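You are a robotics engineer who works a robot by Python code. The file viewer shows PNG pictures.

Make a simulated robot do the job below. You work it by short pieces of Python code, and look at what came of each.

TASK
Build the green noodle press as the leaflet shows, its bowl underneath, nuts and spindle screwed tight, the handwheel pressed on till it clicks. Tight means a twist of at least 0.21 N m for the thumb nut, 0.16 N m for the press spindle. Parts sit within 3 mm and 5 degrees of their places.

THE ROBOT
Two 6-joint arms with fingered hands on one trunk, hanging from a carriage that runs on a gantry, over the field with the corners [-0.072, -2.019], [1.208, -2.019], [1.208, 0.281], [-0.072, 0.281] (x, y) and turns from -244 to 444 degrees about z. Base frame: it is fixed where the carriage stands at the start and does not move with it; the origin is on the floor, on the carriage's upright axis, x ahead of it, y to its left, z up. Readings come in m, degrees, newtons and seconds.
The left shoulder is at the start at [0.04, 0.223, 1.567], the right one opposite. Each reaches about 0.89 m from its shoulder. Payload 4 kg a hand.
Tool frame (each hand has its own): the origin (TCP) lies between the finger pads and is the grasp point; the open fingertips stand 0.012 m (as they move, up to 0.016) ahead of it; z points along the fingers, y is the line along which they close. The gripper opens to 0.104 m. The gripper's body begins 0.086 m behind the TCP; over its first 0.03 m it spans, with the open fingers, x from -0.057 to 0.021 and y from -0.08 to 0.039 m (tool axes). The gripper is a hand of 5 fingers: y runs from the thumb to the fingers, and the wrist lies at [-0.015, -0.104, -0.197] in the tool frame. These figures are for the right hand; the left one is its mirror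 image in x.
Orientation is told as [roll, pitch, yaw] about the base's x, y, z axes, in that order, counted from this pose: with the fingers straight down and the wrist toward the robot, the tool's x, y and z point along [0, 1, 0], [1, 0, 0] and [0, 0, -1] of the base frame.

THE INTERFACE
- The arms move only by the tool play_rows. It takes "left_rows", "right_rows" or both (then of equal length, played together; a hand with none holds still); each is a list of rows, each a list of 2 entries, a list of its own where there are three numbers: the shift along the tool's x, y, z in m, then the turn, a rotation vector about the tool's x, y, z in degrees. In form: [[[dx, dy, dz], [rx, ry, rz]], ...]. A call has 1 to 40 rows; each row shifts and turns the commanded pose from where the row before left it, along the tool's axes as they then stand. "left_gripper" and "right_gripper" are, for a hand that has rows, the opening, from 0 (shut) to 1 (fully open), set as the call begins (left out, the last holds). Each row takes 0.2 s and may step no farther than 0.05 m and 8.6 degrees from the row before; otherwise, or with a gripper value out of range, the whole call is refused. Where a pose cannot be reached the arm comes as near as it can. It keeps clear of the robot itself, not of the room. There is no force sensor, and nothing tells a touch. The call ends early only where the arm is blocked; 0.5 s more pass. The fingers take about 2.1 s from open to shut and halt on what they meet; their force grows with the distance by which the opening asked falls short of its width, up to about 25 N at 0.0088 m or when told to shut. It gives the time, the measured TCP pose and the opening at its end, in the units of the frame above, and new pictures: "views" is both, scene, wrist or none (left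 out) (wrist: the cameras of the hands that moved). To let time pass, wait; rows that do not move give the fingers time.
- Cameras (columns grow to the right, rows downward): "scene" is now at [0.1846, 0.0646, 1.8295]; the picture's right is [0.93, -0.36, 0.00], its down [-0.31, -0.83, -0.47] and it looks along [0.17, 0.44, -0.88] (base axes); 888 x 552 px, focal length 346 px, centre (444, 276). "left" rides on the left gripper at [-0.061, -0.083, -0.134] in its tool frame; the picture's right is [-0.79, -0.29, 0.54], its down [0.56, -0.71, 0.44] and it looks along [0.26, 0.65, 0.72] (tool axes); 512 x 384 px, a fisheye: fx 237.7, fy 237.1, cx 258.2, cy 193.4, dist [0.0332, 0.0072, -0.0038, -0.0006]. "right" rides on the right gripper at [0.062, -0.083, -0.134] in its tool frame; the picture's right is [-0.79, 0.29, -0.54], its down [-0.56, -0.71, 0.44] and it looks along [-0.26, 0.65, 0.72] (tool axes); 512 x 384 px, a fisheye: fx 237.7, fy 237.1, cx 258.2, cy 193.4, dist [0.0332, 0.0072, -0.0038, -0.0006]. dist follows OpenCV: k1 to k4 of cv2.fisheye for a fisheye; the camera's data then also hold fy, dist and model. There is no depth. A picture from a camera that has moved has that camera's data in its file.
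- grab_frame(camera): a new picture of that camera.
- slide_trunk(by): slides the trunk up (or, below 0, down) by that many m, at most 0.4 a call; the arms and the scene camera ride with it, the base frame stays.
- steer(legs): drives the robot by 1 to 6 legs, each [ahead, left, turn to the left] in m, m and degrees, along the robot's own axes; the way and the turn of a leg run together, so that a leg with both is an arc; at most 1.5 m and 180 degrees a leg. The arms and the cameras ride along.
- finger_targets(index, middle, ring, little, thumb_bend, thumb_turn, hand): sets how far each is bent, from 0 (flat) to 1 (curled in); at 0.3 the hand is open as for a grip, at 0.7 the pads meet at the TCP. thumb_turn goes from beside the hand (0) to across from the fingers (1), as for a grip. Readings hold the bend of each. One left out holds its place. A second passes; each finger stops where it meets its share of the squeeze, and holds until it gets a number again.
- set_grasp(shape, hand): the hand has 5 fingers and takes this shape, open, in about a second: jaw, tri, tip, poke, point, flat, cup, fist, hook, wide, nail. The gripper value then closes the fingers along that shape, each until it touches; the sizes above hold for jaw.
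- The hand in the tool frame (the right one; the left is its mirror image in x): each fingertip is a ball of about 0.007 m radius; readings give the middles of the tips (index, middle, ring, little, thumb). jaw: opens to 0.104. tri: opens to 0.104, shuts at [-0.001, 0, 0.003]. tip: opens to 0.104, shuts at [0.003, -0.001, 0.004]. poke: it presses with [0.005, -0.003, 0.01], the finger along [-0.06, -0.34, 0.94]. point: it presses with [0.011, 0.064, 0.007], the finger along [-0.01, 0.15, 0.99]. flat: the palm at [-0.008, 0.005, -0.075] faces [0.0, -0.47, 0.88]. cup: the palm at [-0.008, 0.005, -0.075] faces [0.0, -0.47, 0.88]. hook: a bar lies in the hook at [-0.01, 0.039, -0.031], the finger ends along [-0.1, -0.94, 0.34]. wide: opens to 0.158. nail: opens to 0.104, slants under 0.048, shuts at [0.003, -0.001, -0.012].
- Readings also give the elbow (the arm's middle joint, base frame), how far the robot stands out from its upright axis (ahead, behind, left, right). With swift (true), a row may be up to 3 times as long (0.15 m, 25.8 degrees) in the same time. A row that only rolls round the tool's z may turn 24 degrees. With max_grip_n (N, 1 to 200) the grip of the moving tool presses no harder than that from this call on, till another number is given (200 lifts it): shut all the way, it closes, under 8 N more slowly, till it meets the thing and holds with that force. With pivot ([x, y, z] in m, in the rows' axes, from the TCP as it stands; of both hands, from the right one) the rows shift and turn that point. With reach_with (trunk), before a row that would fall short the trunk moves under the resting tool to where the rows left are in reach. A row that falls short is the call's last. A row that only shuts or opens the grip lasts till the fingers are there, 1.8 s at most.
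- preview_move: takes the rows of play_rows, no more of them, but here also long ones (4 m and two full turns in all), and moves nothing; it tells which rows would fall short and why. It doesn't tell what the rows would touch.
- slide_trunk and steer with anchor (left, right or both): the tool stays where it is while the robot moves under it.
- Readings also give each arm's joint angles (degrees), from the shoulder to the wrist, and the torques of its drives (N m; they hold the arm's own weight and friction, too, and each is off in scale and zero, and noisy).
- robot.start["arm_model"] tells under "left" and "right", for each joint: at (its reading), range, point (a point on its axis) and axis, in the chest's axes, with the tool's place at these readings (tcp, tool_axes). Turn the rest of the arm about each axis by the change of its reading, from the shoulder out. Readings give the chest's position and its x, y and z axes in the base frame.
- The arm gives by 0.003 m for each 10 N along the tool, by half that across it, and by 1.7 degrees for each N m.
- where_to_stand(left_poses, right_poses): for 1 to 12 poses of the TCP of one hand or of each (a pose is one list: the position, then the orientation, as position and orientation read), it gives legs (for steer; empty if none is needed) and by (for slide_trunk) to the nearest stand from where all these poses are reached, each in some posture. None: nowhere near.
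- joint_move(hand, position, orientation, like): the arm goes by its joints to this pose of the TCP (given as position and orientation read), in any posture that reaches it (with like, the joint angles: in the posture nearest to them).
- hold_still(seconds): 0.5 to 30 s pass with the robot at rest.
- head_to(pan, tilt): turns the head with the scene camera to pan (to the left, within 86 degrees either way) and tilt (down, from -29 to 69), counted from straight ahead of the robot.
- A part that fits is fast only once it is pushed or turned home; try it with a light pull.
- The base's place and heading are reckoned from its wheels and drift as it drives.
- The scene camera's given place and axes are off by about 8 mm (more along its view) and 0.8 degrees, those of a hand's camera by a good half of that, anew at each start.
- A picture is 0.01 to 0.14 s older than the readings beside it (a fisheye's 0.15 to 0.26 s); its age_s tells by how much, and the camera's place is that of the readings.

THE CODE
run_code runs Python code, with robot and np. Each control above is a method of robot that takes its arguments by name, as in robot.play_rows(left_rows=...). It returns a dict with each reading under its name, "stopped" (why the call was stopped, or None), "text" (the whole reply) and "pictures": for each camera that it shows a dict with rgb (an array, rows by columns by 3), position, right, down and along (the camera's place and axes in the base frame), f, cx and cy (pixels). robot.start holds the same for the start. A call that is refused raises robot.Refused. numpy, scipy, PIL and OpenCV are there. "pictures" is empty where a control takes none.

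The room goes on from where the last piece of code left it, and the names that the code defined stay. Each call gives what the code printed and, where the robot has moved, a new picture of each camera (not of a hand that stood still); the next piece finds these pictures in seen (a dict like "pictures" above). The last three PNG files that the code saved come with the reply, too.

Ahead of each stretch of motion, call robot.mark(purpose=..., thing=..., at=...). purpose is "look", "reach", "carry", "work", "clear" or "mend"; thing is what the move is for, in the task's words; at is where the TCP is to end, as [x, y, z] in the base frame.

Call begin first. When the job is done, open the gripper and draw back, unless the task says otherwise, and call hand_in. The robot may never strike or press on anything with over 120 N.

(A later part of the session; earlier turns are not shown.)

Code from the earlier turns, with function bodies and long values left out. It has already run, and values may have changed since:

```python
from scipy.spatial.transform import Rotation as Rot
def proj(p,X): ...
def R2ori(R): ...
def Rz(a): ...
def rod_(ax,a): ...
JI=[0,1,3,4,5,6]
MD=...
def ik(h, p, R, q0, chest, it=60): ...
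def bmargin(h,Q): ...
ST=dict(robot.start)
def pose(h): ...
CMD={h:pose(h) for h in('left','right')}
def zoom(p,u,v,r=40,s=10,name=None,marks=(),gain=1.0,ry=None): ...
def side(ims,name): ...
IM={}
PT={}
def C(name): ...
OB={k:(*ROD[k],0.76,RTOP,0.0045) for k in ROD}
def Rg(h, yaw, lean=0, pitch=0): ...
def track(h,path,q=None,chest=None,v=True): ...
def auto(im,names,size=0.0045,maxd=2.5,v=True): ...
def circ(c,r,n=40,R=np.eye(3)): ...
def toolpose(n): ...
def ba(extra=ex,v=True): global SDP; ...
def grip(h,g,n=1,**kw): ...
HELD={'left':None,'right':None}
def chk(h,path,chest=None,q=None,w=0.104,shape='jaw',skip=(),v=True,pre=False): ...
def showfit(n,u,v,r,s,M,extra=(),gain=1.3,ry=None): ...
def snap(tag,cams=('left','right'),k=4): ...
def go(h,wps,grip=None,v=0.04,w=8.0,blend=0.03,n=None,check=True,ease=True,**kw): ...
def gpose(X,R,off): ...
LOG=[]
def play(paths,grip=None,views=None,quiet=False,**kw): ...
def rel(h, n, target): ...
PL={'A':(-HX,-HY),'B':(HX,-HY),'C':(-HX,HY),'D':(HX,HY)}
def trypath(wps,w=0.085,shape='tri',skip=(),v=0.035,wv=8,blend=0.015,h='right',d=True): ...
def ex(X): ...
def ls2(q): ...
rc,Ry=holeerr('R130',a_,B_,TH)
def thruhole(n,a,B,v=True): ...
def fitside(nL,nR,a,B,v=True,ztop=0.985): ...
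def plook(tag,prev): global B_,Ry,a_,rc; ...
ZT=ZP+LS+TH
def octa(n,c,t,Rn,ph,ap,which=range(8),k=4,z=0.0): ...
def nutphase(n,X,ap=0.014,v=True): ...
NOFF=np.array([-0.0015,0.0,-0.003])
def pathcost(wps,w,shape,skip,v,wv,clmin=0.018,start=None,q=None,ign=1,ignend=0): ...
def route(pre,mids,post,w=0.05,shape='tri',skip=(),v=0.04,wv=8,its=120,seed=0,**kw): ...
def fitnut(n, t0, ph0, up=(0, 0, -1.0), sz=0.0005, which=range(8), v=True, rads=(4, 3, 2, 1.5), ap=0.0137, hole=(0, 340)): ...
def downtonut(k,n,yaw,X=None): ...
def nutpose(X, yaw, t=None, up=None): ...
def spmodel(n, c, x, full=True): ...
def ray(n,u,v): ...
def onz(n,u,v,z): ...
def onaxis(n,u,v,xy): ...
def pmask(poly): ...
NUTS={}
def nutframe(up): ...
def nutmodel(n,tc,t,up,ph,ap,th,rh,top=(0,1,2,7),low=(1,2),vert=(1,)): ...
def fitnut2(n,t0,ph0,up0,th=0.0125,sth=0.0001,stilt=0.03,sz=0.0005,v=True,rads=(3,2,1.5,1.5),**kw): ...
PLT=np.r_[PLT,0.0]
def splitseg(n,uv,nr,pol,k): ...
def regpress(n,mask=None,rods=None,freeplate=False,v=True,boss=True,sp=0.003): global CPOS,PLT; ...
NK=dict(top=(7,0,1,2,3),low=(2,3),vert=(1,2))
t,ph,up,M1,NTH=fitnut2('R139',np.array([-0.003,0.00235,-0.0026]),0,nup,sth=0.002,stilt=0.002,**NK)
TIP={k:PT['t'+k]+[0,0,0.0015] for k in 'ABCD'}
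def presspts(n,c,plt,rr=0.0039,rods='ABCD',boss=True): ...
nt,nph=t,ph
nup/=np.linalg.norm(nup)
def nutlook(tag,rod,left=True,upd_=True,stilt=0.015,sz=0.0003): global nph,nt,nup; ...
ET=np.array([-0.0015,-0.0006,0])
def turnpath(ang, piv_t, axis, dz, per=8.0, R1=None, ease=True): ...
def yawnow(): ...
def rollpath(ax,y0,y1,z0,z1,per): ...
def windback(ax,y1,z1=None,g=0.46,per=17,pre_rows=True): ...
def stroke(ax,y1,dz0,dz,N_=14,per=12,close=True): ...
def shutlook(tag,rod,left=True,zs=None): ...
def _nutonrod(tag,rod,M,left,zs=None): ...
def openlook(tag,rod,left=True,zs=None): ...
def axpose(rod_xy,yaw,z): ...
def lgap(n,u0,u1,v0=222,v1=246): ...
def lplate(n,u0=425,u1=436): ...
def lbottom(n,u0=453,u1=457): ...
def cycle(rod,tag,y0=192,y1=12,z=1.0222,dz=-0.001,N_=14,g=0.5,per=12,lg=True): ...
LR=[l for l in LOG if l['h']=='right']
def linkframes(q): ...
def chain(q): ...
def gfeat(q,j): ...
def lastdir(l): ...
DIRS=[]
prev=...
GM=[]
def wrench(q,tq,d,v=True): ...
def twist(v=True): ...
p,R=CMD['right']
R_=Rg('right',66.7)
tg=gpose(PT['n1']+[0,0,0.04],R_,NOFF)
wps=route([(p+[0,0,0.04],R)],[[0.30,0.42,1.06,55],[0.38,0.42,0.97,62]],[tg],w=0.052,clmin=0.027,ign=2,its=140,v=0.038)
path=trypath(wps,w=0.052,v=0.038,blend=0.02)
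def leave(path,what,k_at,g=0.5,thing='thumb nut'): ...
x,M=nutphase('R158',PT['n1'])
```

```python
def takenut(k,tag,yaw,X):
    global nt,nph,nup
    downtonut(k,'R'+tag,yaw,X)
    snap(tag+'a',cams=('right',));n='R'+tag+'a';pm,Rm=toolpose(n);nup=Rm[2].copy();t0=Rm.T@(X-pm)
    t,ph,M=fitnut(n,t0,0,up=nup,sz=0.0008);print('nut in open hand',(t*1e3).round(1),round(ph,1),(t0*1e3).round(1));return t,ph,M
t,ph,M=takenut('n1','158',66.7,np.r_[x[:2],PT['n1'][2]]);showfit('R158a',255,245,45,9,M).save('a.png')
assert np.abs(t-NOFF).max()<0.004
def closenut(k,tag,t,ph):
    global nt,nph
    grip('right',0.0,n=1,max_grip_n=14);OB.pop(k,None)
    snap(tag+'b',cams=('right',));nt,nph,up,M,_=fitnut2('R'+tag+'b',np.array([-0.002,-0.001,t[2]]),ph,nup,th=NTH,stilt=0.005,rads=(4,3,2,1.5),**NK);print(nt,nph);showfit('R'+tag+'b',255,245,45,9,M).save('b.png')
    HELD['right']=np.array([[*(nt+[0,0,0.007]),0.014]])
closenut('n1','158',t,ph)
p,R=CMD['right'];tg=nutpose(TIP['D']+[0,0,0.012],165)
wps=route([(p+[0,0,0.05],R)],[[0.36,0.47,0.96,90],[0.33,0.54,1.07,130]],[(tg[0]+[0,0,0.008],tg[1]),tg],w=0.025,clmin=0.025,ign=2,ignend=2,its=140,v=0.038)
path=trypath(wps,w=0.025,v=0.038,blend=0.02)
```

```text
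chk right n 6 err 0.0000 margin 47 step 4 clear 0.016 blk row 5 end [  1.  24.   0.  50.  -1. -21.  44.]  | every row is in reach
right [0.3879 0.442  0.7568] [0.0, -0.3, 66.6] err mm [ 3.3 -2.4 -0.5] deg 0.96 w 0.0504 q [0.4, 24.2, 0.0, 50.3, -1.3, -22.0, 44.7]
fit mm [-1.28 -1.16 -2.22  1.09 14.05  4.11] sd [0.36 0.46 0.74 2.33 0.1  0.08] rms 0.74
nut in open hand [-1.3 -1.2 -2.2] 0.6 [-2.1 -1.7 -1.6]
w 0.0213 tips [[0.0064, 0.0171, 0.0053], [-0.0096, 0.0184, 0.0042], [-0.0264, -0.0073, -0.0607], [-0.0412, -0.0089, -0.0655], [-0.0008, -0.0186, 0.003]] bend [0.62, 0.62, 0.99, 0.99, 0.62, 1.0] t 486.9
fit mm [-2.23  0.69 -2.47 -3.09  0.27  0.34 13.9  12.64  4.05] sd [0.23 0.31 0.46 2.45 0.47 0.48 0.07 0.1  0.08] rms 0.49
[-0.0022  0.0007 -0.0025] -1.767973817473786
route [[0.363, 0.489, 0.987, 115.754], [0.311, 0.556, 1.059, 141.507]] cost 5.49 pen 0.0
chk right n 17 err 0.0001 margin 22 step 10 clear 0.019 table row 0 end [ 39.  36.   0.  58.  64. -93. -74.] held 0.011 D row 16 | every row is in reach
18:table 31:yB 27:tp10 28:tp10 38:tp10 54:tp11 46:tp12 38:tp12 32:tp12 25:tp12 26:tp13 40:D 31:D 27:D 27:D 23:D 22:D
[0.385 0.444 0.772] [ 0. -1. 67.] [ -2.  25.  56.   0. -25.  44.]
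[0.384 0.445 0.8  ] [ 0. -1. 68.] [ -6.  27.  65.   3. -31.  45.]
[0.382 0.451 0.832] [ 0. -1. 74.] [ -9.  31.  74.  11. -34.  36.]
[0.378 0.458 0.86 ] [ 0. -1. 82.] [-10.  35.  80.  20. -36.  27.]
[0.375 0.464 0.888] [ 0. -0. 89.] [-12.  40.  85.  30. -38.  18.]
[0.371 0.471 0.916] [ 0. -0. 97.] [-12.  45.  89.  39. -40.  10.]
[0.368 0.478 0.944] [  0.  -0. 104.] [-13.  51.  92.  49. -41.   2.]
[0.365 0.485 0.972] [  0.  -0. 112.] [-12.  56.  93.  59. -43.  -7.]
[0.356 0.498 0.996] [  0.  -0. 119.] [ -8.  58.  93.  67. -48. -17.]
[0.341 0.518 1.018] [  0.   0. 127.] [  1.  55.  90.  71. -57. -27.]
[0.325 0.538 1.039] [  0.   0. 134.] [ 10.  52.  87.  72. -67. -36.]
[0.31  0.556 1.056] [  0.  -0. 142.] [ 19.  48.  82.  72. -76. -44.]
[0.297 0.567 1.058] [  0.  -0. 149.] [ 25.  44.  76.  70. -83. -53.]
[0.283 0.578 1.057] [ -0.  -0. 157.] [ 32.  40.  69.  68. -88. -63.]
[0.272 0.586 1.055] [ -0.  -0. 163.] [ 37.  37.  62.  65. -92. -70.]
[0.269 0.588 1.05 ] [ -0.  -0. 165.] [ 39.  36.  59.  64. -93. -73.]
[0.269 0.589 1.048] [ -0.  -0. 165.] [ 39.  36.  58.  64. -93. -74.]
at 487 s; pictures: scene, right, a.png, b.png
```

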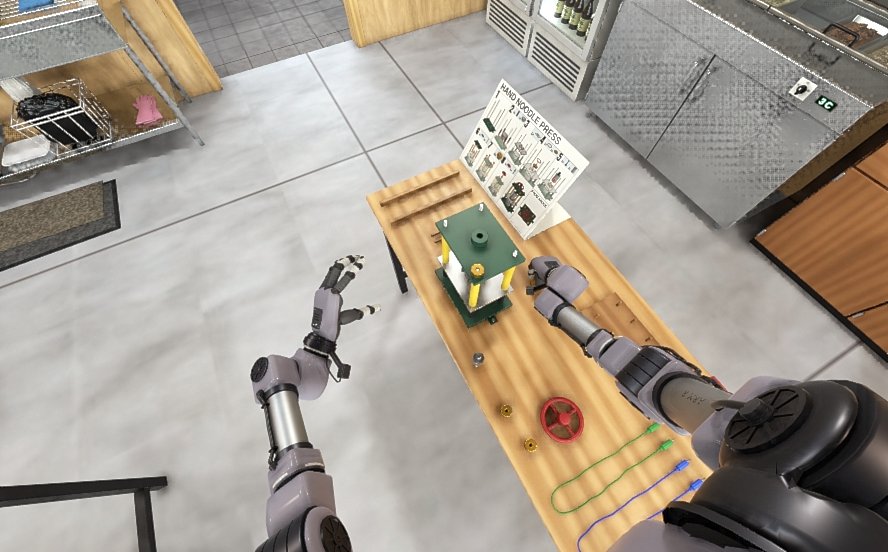

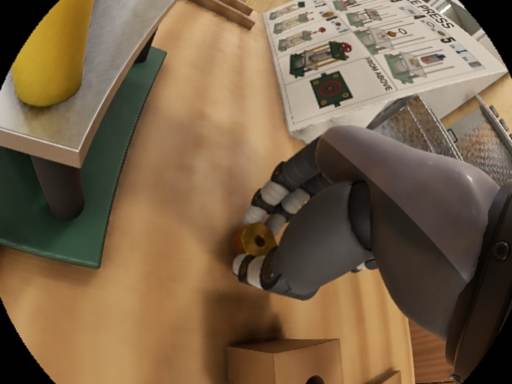

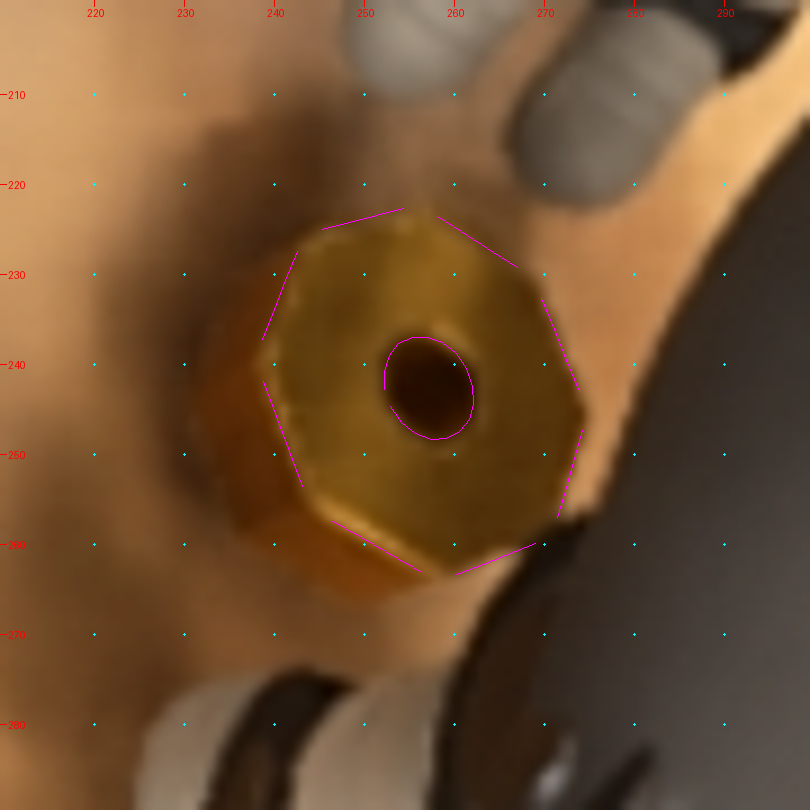

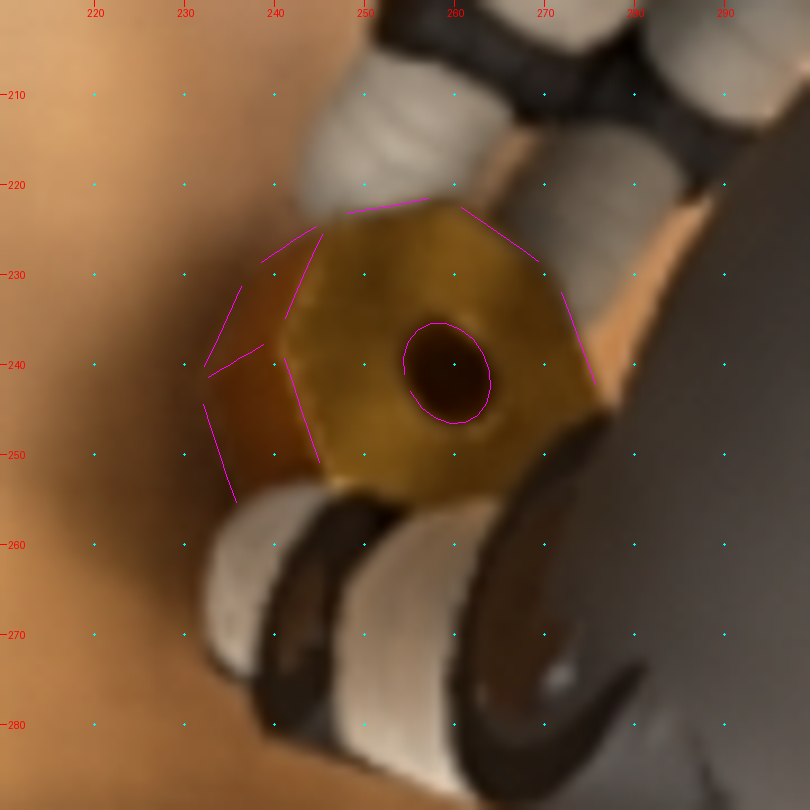

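```python
c=chk('right',path,w=0.025,shape='tri',v=False,pre=True,skip=('table',));assert c['ok'] and c['step']<20
robot.mark(purpose='carry',thing='thumb nut',at=[0.268,0.591,1.027])
play({'right':path})
e=nutlook('159','D',stilt=0.02)
M=regpress('R159');showfit('R159',200,250,130,3.4,M).save('b.png')
```

```text
right [0.2759 0.5889 1.0449] [0.9, 0.2, 164.3] err mm [ 7.3  0.2 -3.4] deg 1.26 w 0.0211 q [40.3, 35.8, 0.0, 56.1, 63.4, -93.2, -74.6]
nut in tool [-2.8  0.4 -2.4] ph -5.3 bottom-tip [ 7.5  1.6 11.6] tilt [-0.4 -1.4] tool [0.2755 0.5893 1.0481] tq [16.71, 10.51, -0.1, 6.54, -0.1, 0.18, 0.31]
fit mm [ 1.32 -0.83 -1.54  0.49  0.21 -0.16 -0.36  0.62 -0.05 -0.8   3.87] sd [0.3  0.29 0.17 0.11 0.12 0.11 0.08 0.08 0.08 0.1  0.06] rms 0.89
at 491 s; pictures: scene, right, a.png, b.png
```

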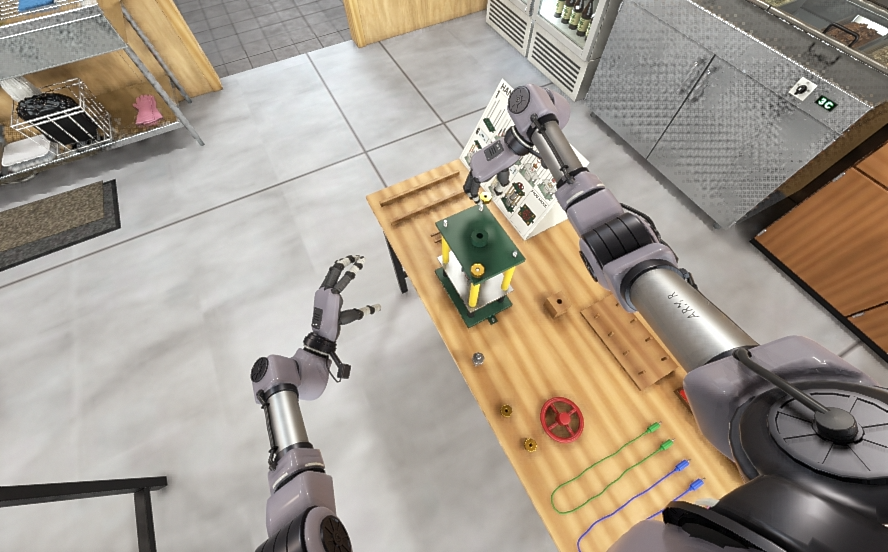

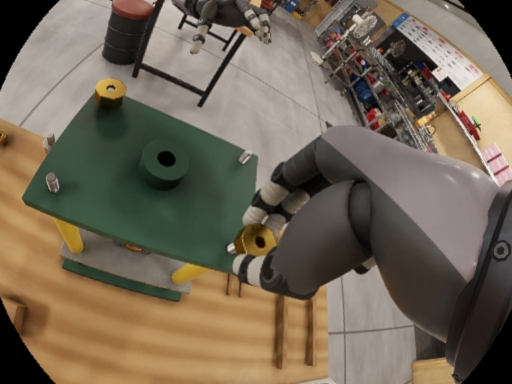

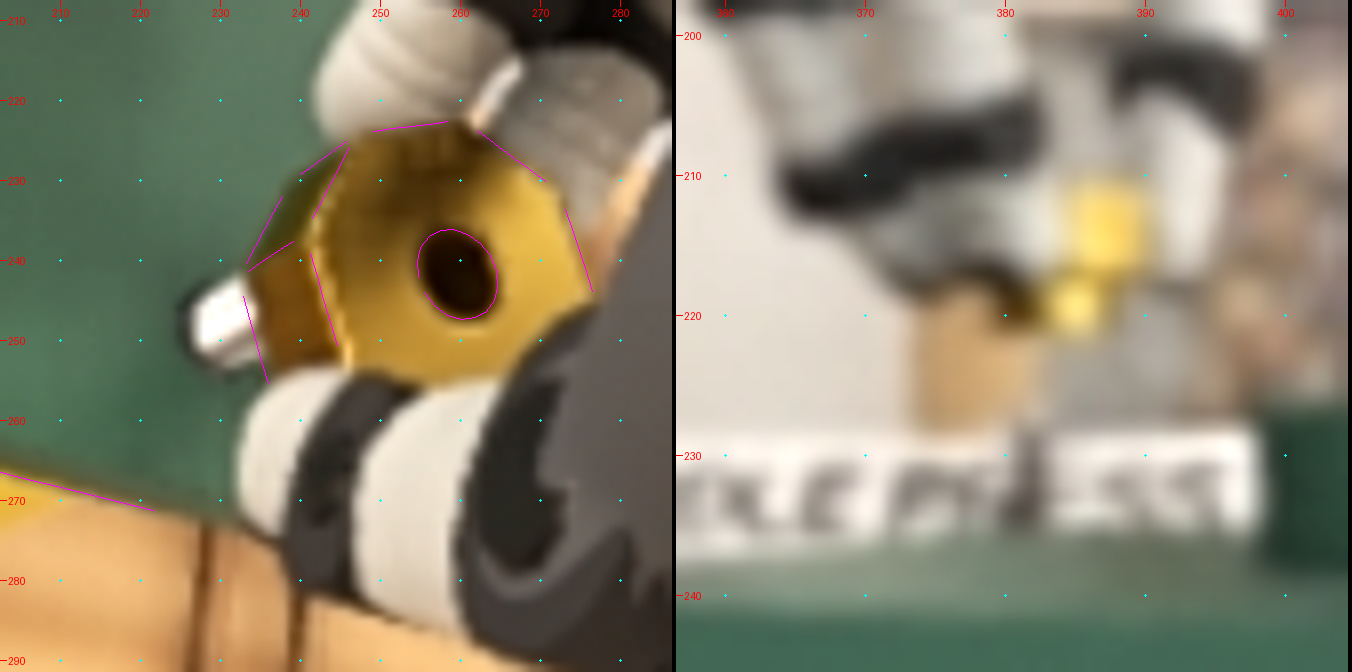

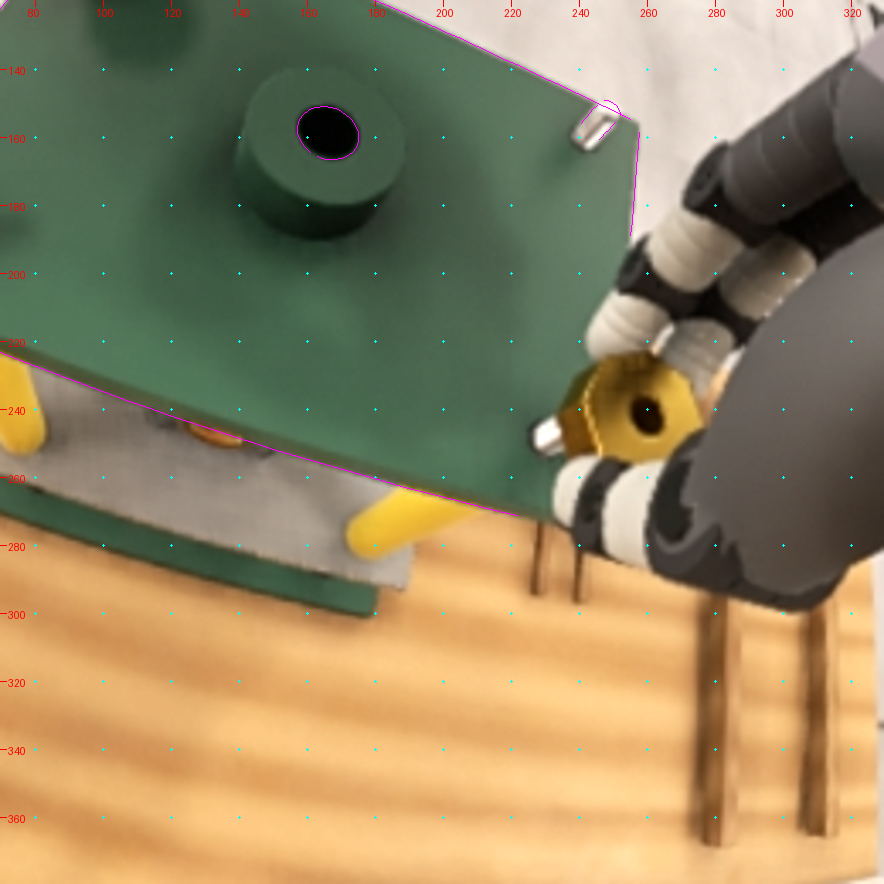

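```python
M=regpress('R159',freeplate=True);c=C('R159')
zoom(IM['R159'],231,247,14,16,'b.png',marks=[proj(c,circ(np.r_[TIP['D'][:2],ZT+PLT[3]],0.004)),proj(c,circ(np.r_[rc[:2]+PLT[:2],ZT+PLT[3]]+Rz(np.degrees(PLT[2]*10))@[*PL['D'],0],0.0047))])
tg=rel('right','R159',nutpose(TIP['D']+[0,0,0.004],165))
go('right',[(tg[0]+[0,0,0.004],tg[1]),tg],v=0.005,blend=0.003,n=3)
e=nutlook('160','D')
```

```text
fit mm [ 1.21 -1.46 -3.12  0.29  0.32  0.21 -0.   -0.09 -0.54  0.63  4.15] sd [0.41 0.27 0.23 0.12 0.13 0.12 0.13 0.12 0.15 0.33 0.05] rms 0.7
right [0.265  0.5896 1.0363] [2.1, -0.2, 165.0] err mm [ 4.4  1.3 -3.2] deg 1.06 w 0.0211 q [42.3, 34.0, 0.0, 52.2, 61.9, -93.5, -76.4]
nut in tool [-2.9  0.4 -2.5] ph -7.0 bottom-tip [-0.8  1.8  3. ] tilt [ 0. -1.] tool [0.2675 0.5895 1.0394] tq [16.8, 10.18, -0.25, 7.17, 0.0, 0.2, 0.37]
at 492 s; pictures: scene, right, b.png, a.png
```

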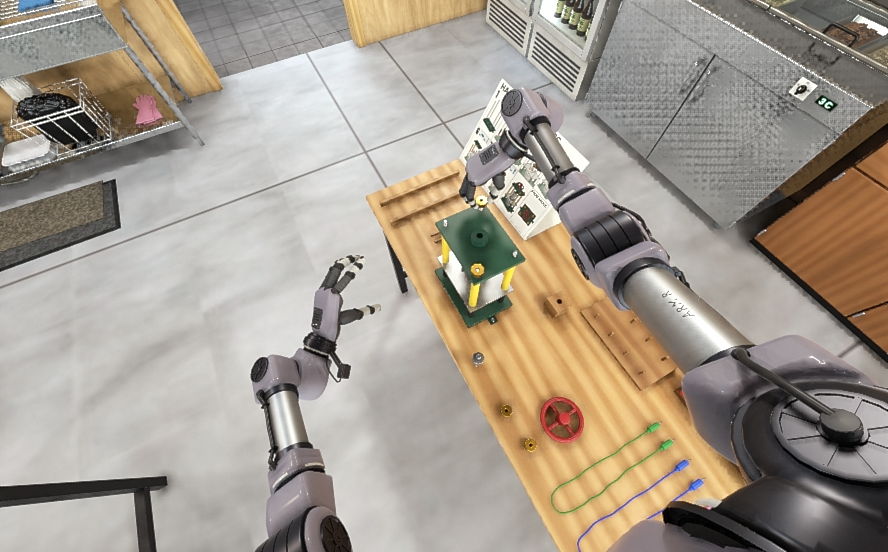

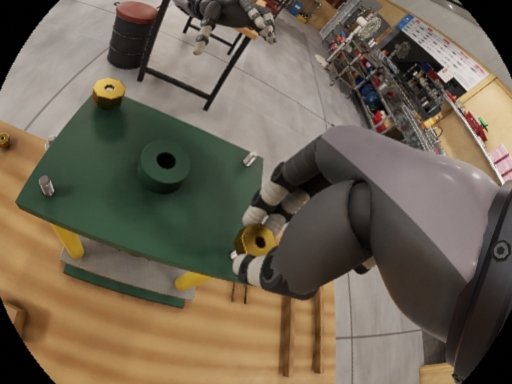

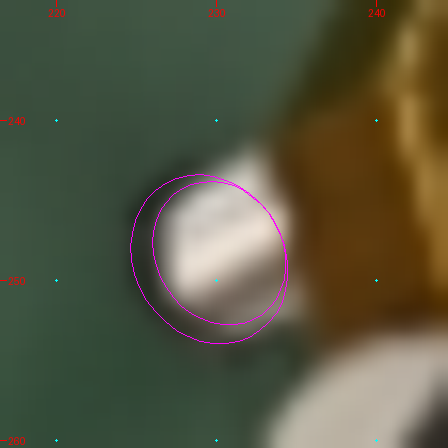

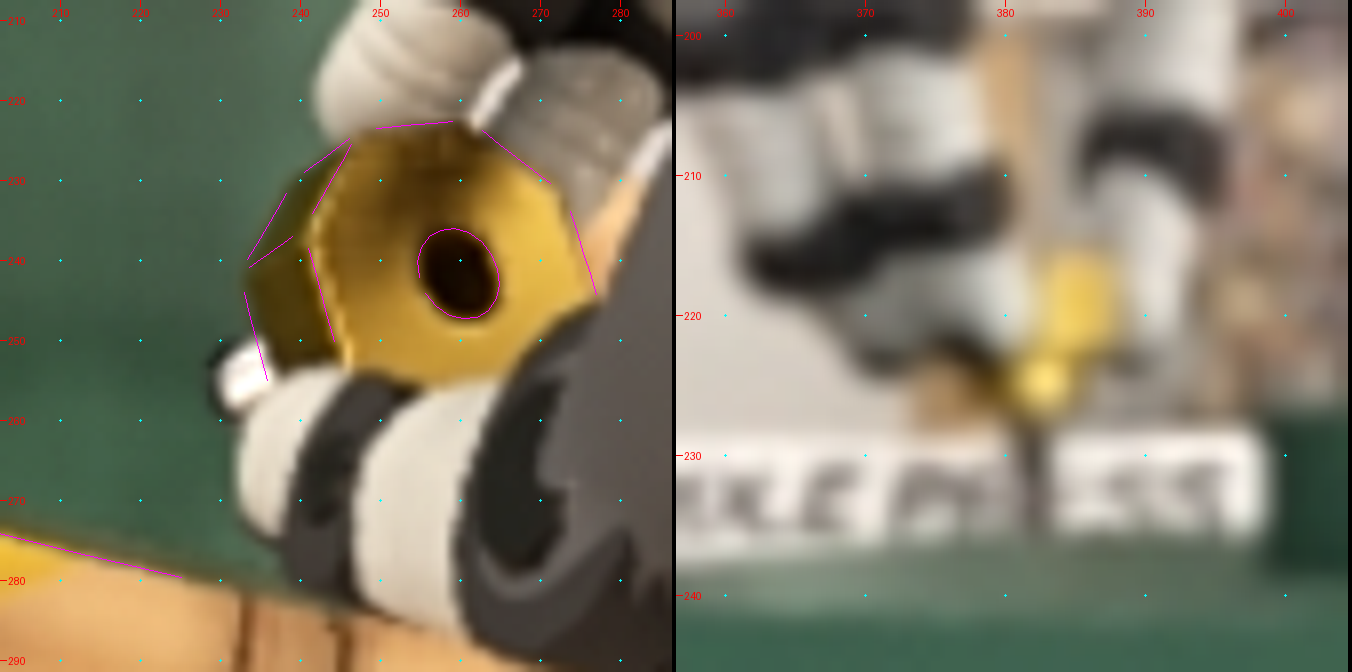

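```python
PLT[3]=-0.0003
p,R=CMD['right']
play({'right':[(p+np.array(d)*1e-3,R) for d in[(0.6,-1.3,0),(0.7,-1.5,-1.5),(0.7,-1.5,-4.0),(0.7,-1.5,-6.0)]]});twist()
e=nutlook('161','D')
```

```text
right [0.2669 0.5882 1.0291] [2.1, -0.2, 165.0] err mm [ 5.6  1.4 -4.4] deg 1.06 w 0.0212 q [41.8, 33.9, 0.0, 51.7, 62.0, -92.8, -77.1]
hand exerts F [0.5 1.3 0.1] M [0.05 0.   0.01] sd Mz 0.09
nut in tool [-3.   0.3 -2.5] ph -5.9 bottom-tip [-0.1 -0.2 -3.7] tilt [-0.8 -2.6] tool [0.2677 0.587  1.0327] tq [16.94, 8.81, 0.1, 6.6, 0.11, 0.08, 0.4]
at 493 s; pictures: scene, right, a.png
```

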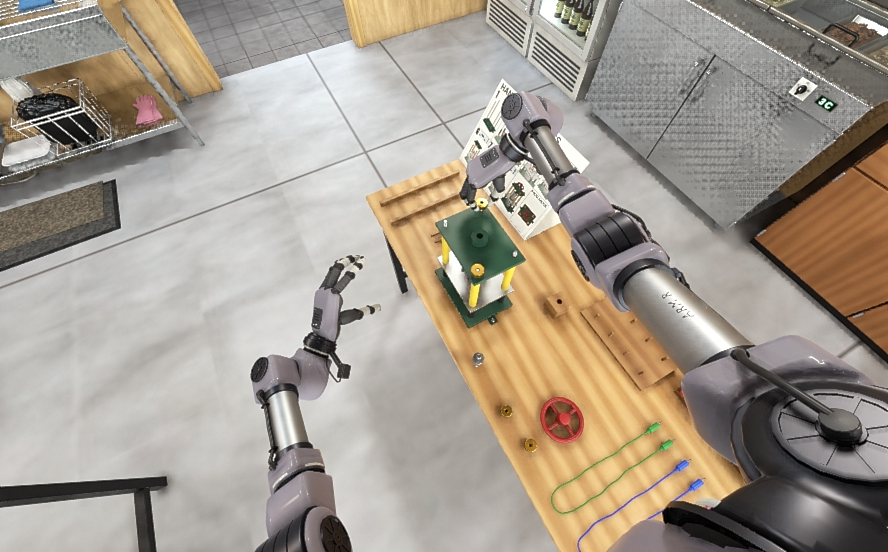

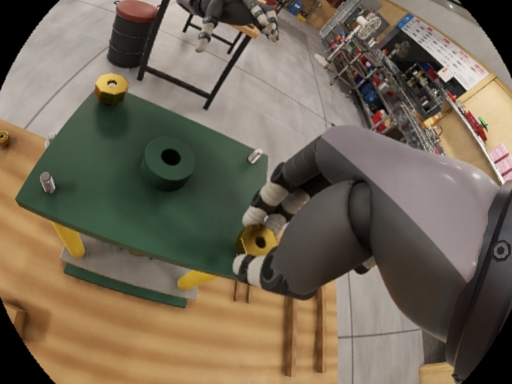

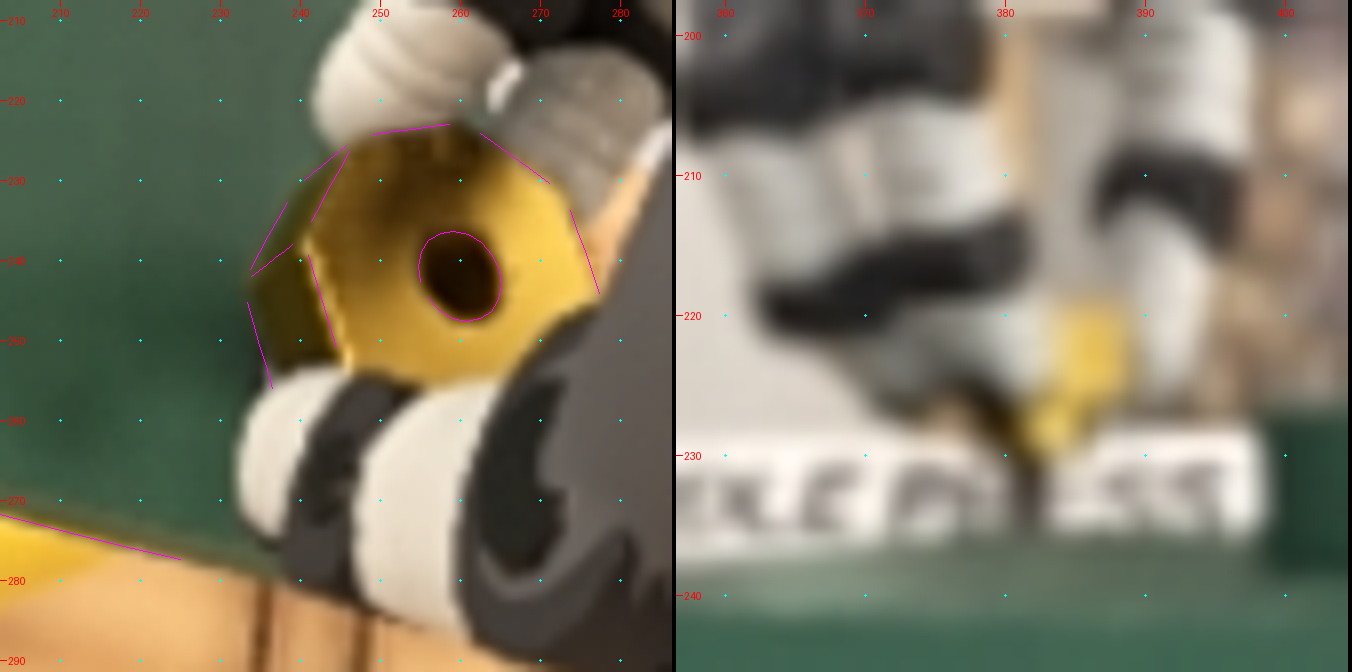

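```python
NUTS['D']=1
CORR={'y':[12,100,192],'x':[-0.0015,-0.0006,-0.001],'v':[-0.0008,0,0.0015]}
def axfrom(yaw):
    # command-space axis that matches where the hand is now
    p,R=CMD['right'];c=np.array([np.interp(yaw,CORR['y'],CORR['x']),np.interp(yaw,CORR['y'],CORR['v']),0]);return p+R@(np.r_[nt[:2],0.006]+ET-c)
AX=axfrom(165);print((AX-TIP['D'])*1e3)
def firststroke(ax,y1,dz,dz2=-0.001):
    p,R=CMD['right'];y0=yawnow();path=[]
    for f,dy in((0.3,3),(0.7,10),(1,18)):
        a,Ra=axpose(ax,y0-dy,p[2]+dz*f);Rk=Rz(-dy)@R;Rk=Rk@Rot.from_rotvec(Rot.from_matrix(Rk.T@Ra).as_rotvec()*f).as_matrix();path.append((np.r_[(p+(a-p)*f)[:2],a[2]],Rk))
    N=int(np.ceil((y0-18-y1)/12+0.5));wt=np.ones(N);wt[-1]=0.5;s=np.cumsum(wt)/wt.sum()
    path+=[axpose(ax,y0-18+(y1-y0+18)*f,p[2]+dz+dz2*f) for f in s]
    Q,E=track('right',path,v=False);assert E.max()<0.002 and bmargin('right',Q).min()>3
    play({'right':path});twist()
robot.mark(purpose='work',thing='thumb nut',at=[0.268,0.591,1.02])
firststroke(AX,75,-0.0068,-0.0005)
zt,t,ph=shutlook('162','D')
```

```text
[-5.0521 -1.1336  6.5792]
right [0.265  0.592  1.0246] [0.2, 0.5, 74.2] err mm [ 3.7  0.1 -1.6] deg 0.97 w 0.021 q [18.3, 24.3, 0.0, 86.5, 6.8, -72.6, 28.8]
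hand exerts F [-3.7  1.1  2.3] M [ 0.   -0.02  0.01] sd Mz 0.09
nut top z 1.0288 gap 6.3 off [-0.2 -0.2] in tool [-2.7 -0.8 -3.5] ph -5.4 world ph 25.0 tool [0.2659 0.5923 1.0253] yaw 75.4 tq [12.06, 10.18, 0.28, 5.76, -1.83, 0.37, 0.21]
at 495 s; pictures: scene, right, a.png
```

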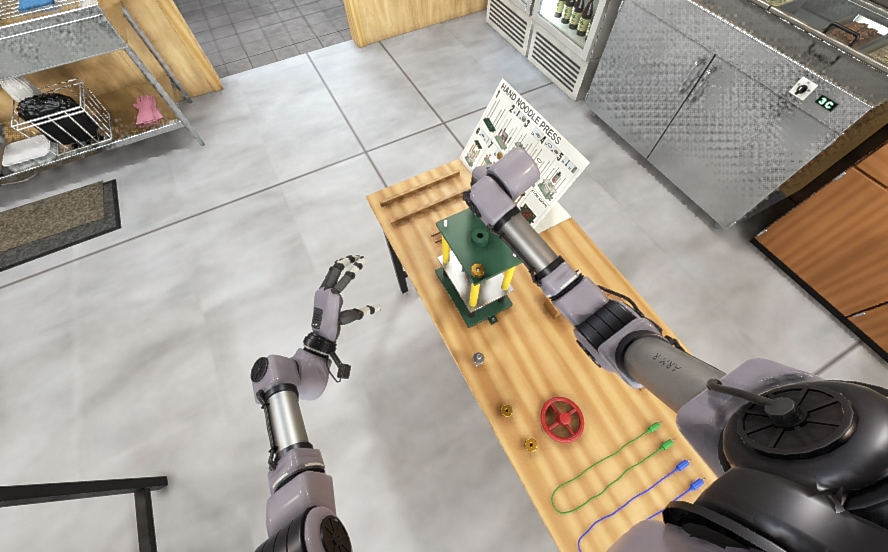

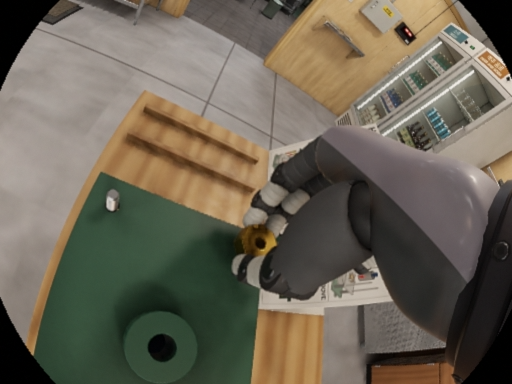

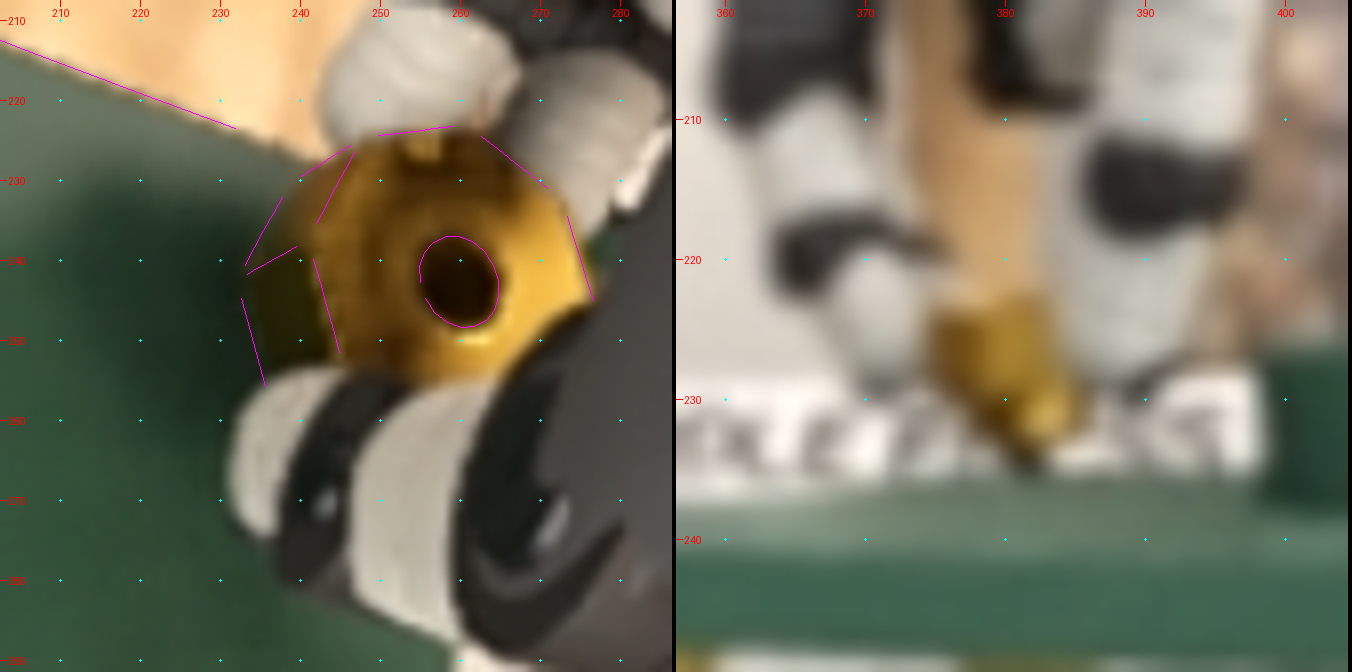

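```python
def drivestroke(ax,y1,dz,N_=14,per=14,close=True):
    p,R=CMD['right'];path=([(p,R)] if close else [])+rollpath(ax,yawnow(),y1,p[2],p[2]+dz,per)
    Q,E=track('right',path,v=False);assert E.max()<0.002 and bmargin('right',Q).min()>3
    play({'right':path},{'right':0.0},quiet=True,max_grip_n=N_);w=twist(False)
    print('  stroke to',y1,'err',((pose('right')[0]-CMD['right'][0])*1e3).round(1),'w',ST['right_grip_width'],'F',w[:3].round(0),'twist %.2f'%w[5],'t',ST['time']);return w[5]
def windback(ax,y1,z1=None,g=0.48,per=20):
    p,R=CMD['right'];z1=p[2] if z1 is None else z1
    path=[(p,R)]+rollpath(ax,yawnow(),y1,p[2],z1,per)
    Q,E=track('right',path,v=False);assert E.max()<0.002 and bmargin('right',Q).min()>3,(E.max(),bmargin('right',Q).min())
    play({'right':path},{'right':g},quiet=True,max_grip_n=200)
def cycles(rod,tag,n,y0,y1,dz=-0.0006,N_=14):
    for i in range(n):
        windback(AX,y0);openlook('%s_%d'%(tag,i),rod,zs=[LASTZ[0]],left=False)
        m=drivestroke(AX,y1,dz,N_);z,t,ph=shutlook('%s_%ds'%(tag,i),rod,zs=[LASTZ[0]]);LASTZ[0]=z
        if m>0.25: print('seated');break
drivestroke(AX,-15,-0.0005,close=False);zt,t,ph=shutlook('163','D');LASTZ=[zt]
cycles('D','164',1,165,-15)
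```

```text
stroke to -15 err [ 4.6  2.2 -1.4] w 0.021 F [-4.  5.  3.] twist 0.02 t 497.3
nut top z 1.0305 gap 8.0 off [ 0.3 -0.1] in tool [-1.4 -4.7 -8.5] ph -5.2 world ph 24.1 tool [0.2738 0.5909 1.0221] yaw -15.8 tq [15.19, 6.24, 0.08, 4.96, -1.57, -1.12, 0.3]
nut top z 1.0284 gap 5.9 off [0.3 0.1] in tool [-3.4 -1.2 -3.8] ph -18.0 world ph 10.8 tool [0.2668 0.5882 1.0246] yaw 163.7 tq [16.97, 11.04, -0.36, 6.48, -0.06, 0.08, 0.32]
  stroke to -15 err [ 4.4  2.2 -1.3] w 0.0205 F [-10.   2.  -5.] twist 0.14 t 505.4
nut top z 1.0297 gap 7.2 off [1.1 0.7] in tool [-3.  -2.8 -5.5] ph -8.2 world ph 21.3 tool [0.2732 0.5938 1.0242] yaw -15.4 tq [17.69, 5.2, -0.02, 6.33, -1.81, -2.5, 0.19]
at 505 s; pictures: scene, right, a.png
```

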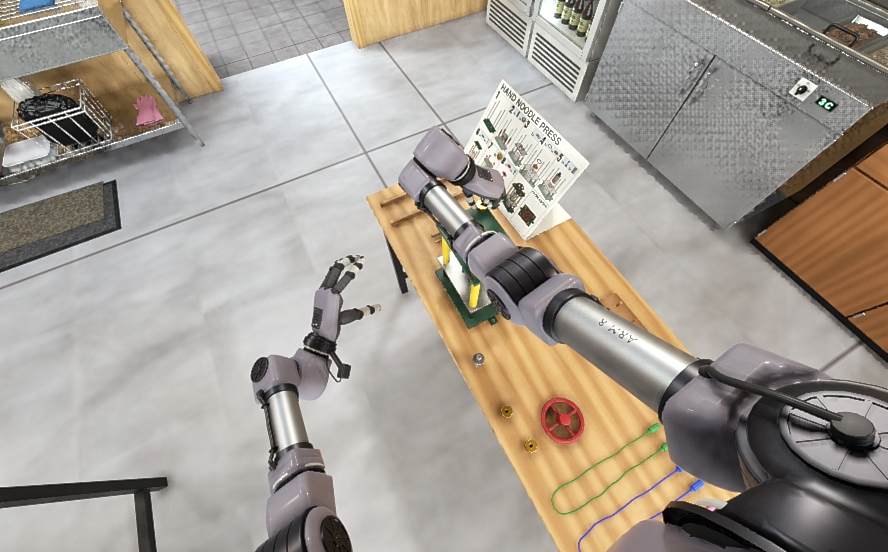

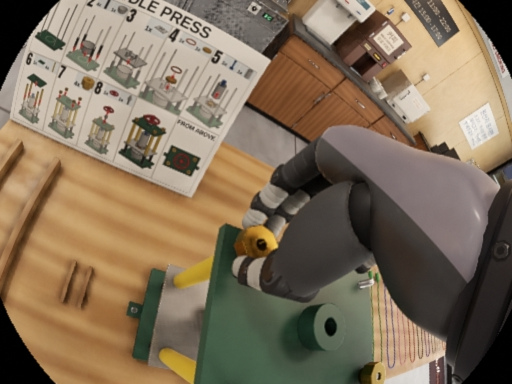

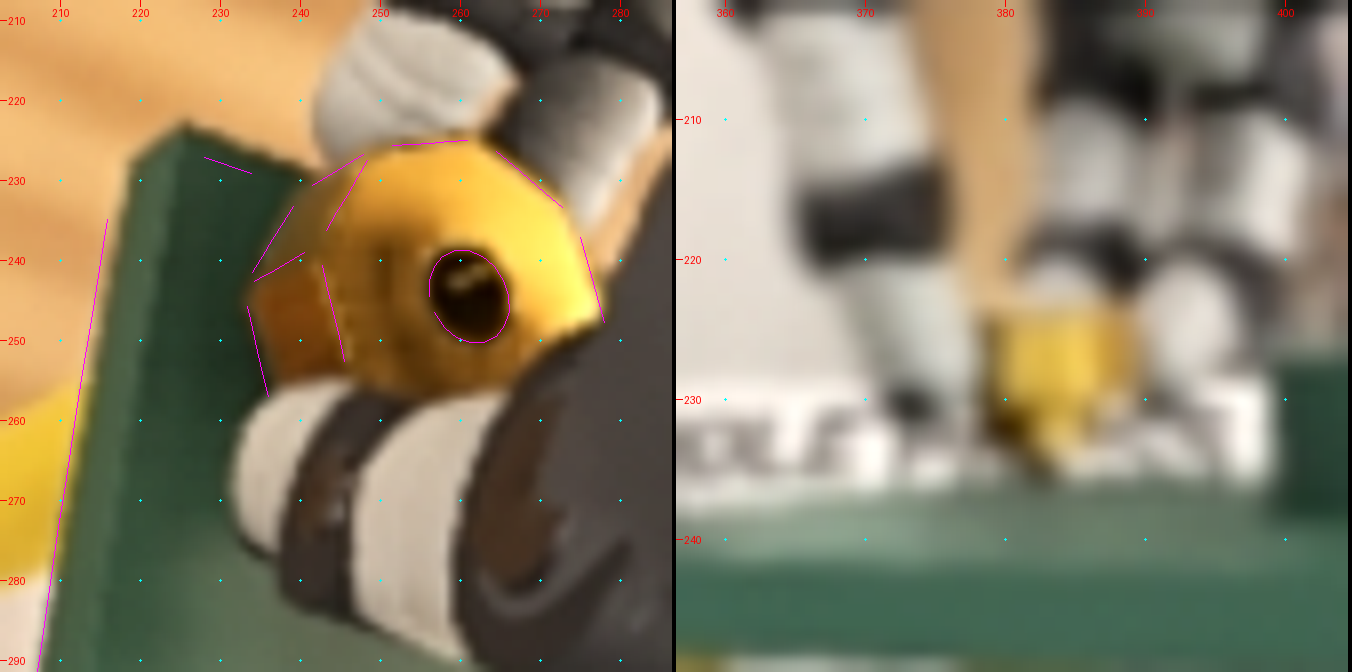

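```python
import inspect
print(AX,CORR,LASTZ,NUTS)
print(pose('right') if callable(pose) else pose)
print(CMD)
```

```text
[0.2635 0.5899 1.0274] {'y': [12, 100, 192], 'x': [-0.0015, -0.0006, -0.001], 'v': [-0.0008, 0, 0.0015]} [np.float64(1.0297101435622522)] {'A': 1, 'D': 1}
(array([0.2692, 0.5938, 1.0238]), array([[ 0.2706,  0.9627,  0.0019],
       [ 0.9627, -0.2706, -0.006 ],
       [-0.0052,  0.0035, -1.    ]]))
{'left': (array([-0.0594,  0.5212,  1.0212]), array([[-0.4669,  0.0641,  0.882 ],
       [ 0.7141,  0.6156,  0.3333],
       [-0.5216,  0.7854, -0.3332]])), 'right': (array([0.2648, 0.5916, 1.0251]), array([[ 0.2588,  0.9659,  0.    ],
       [ 0.9659, -0.2588,  0.    ],
       [ 0.    ,  0.    , -1.    ]]))}
at 505 s; pictures: none, as the robot has not moved
```

```python
snap('165')
side([zoom(IM['L165'],*(proj(C('L138'),TIP['D'])+[0,-2]),30,12,gain=1.5),zoom(IM['R165'],250,250,60,6)],'a.png')
from PIL import Image
Image.fromarray(IM['R165']['rgb']).resize((1024,768)).save('b.png')
print(twist())
```

```text
hand exerts F [-9.9  1.9 -4.9] M [0.01 0.01 0.14] sd Mz 0.09
[-9.9379  1.8525 -4.9404  0.0098  0.0068  0.1421]
at 505 s; pictures: a.png, b.png
```

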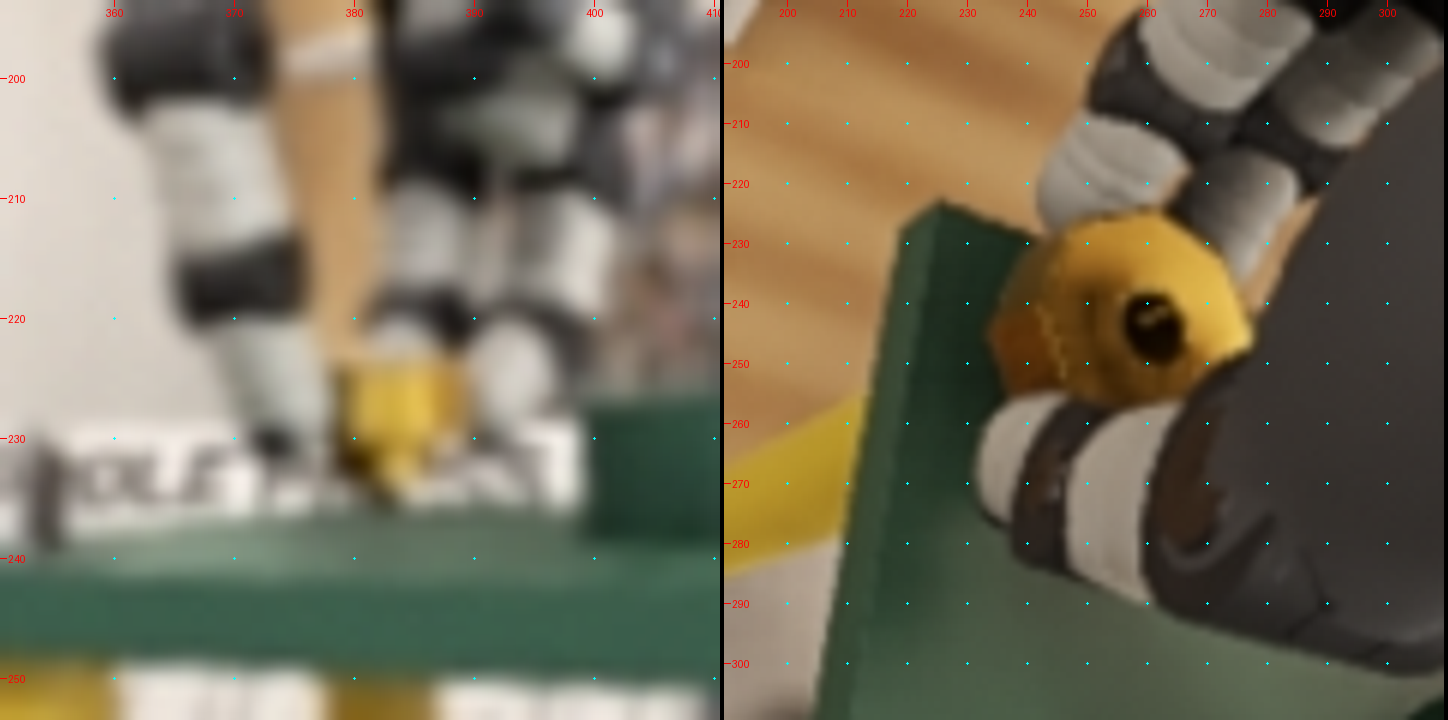

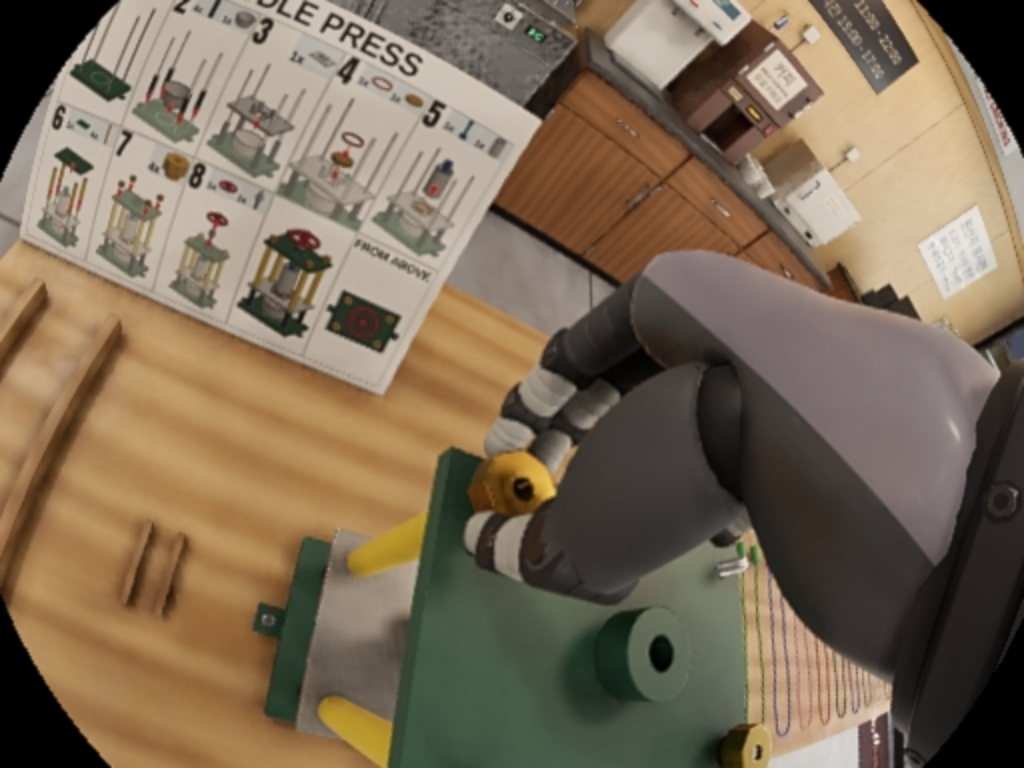

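```python
CORR={'y':[-15,75,165],'x':[0.0,-0.0006,-0.001],'v':[-0.0015,-0.0002,0.001]}
robot.mark(purpose='work',thing='thumb nut',at=[0.2678,0.5911,1.024])
windback(AX,165);z,t,ph=openlook('166','D',left=True);LASTZ[0]=z
import shutil;shutil.copy('a.png','b.png')
m=drivestroke(AX,-15,-0.0006,14);z,t,ph=shutlook('166s','D',zs=[LASTZ[0]])
```

```text
nut top z 1.0281 gap 5.6 off [ 0.4 -0. ] in tool [-2.6 -2.4 -4.2] ph -4.5 world ph 24.3 tool [0.2659 0.5891 1.0239] yaw 163.8 tq [17.12, 9.33, 0.11, 6.14, -0.19, 0.14, 0.38]
  stroke to -15 err [ 6.7  2.  -1.1] w 0.0204 F [-3. -1. -1.] twist 0.03 t 513.6
nut top z 1.0266 gap 4.1 off [0.1 0.3] in tool [-4.6 -2.6 -3.6] ph -5.6 world ph 23.6 tool [0.2724 0.5949 1.0229] yaw -15.8 tq [18.99, 3.45, -0.14, 6.57, -1.48, -0.78, 0.29]
at 514 s; pictures: scene, b.png, a.png
```

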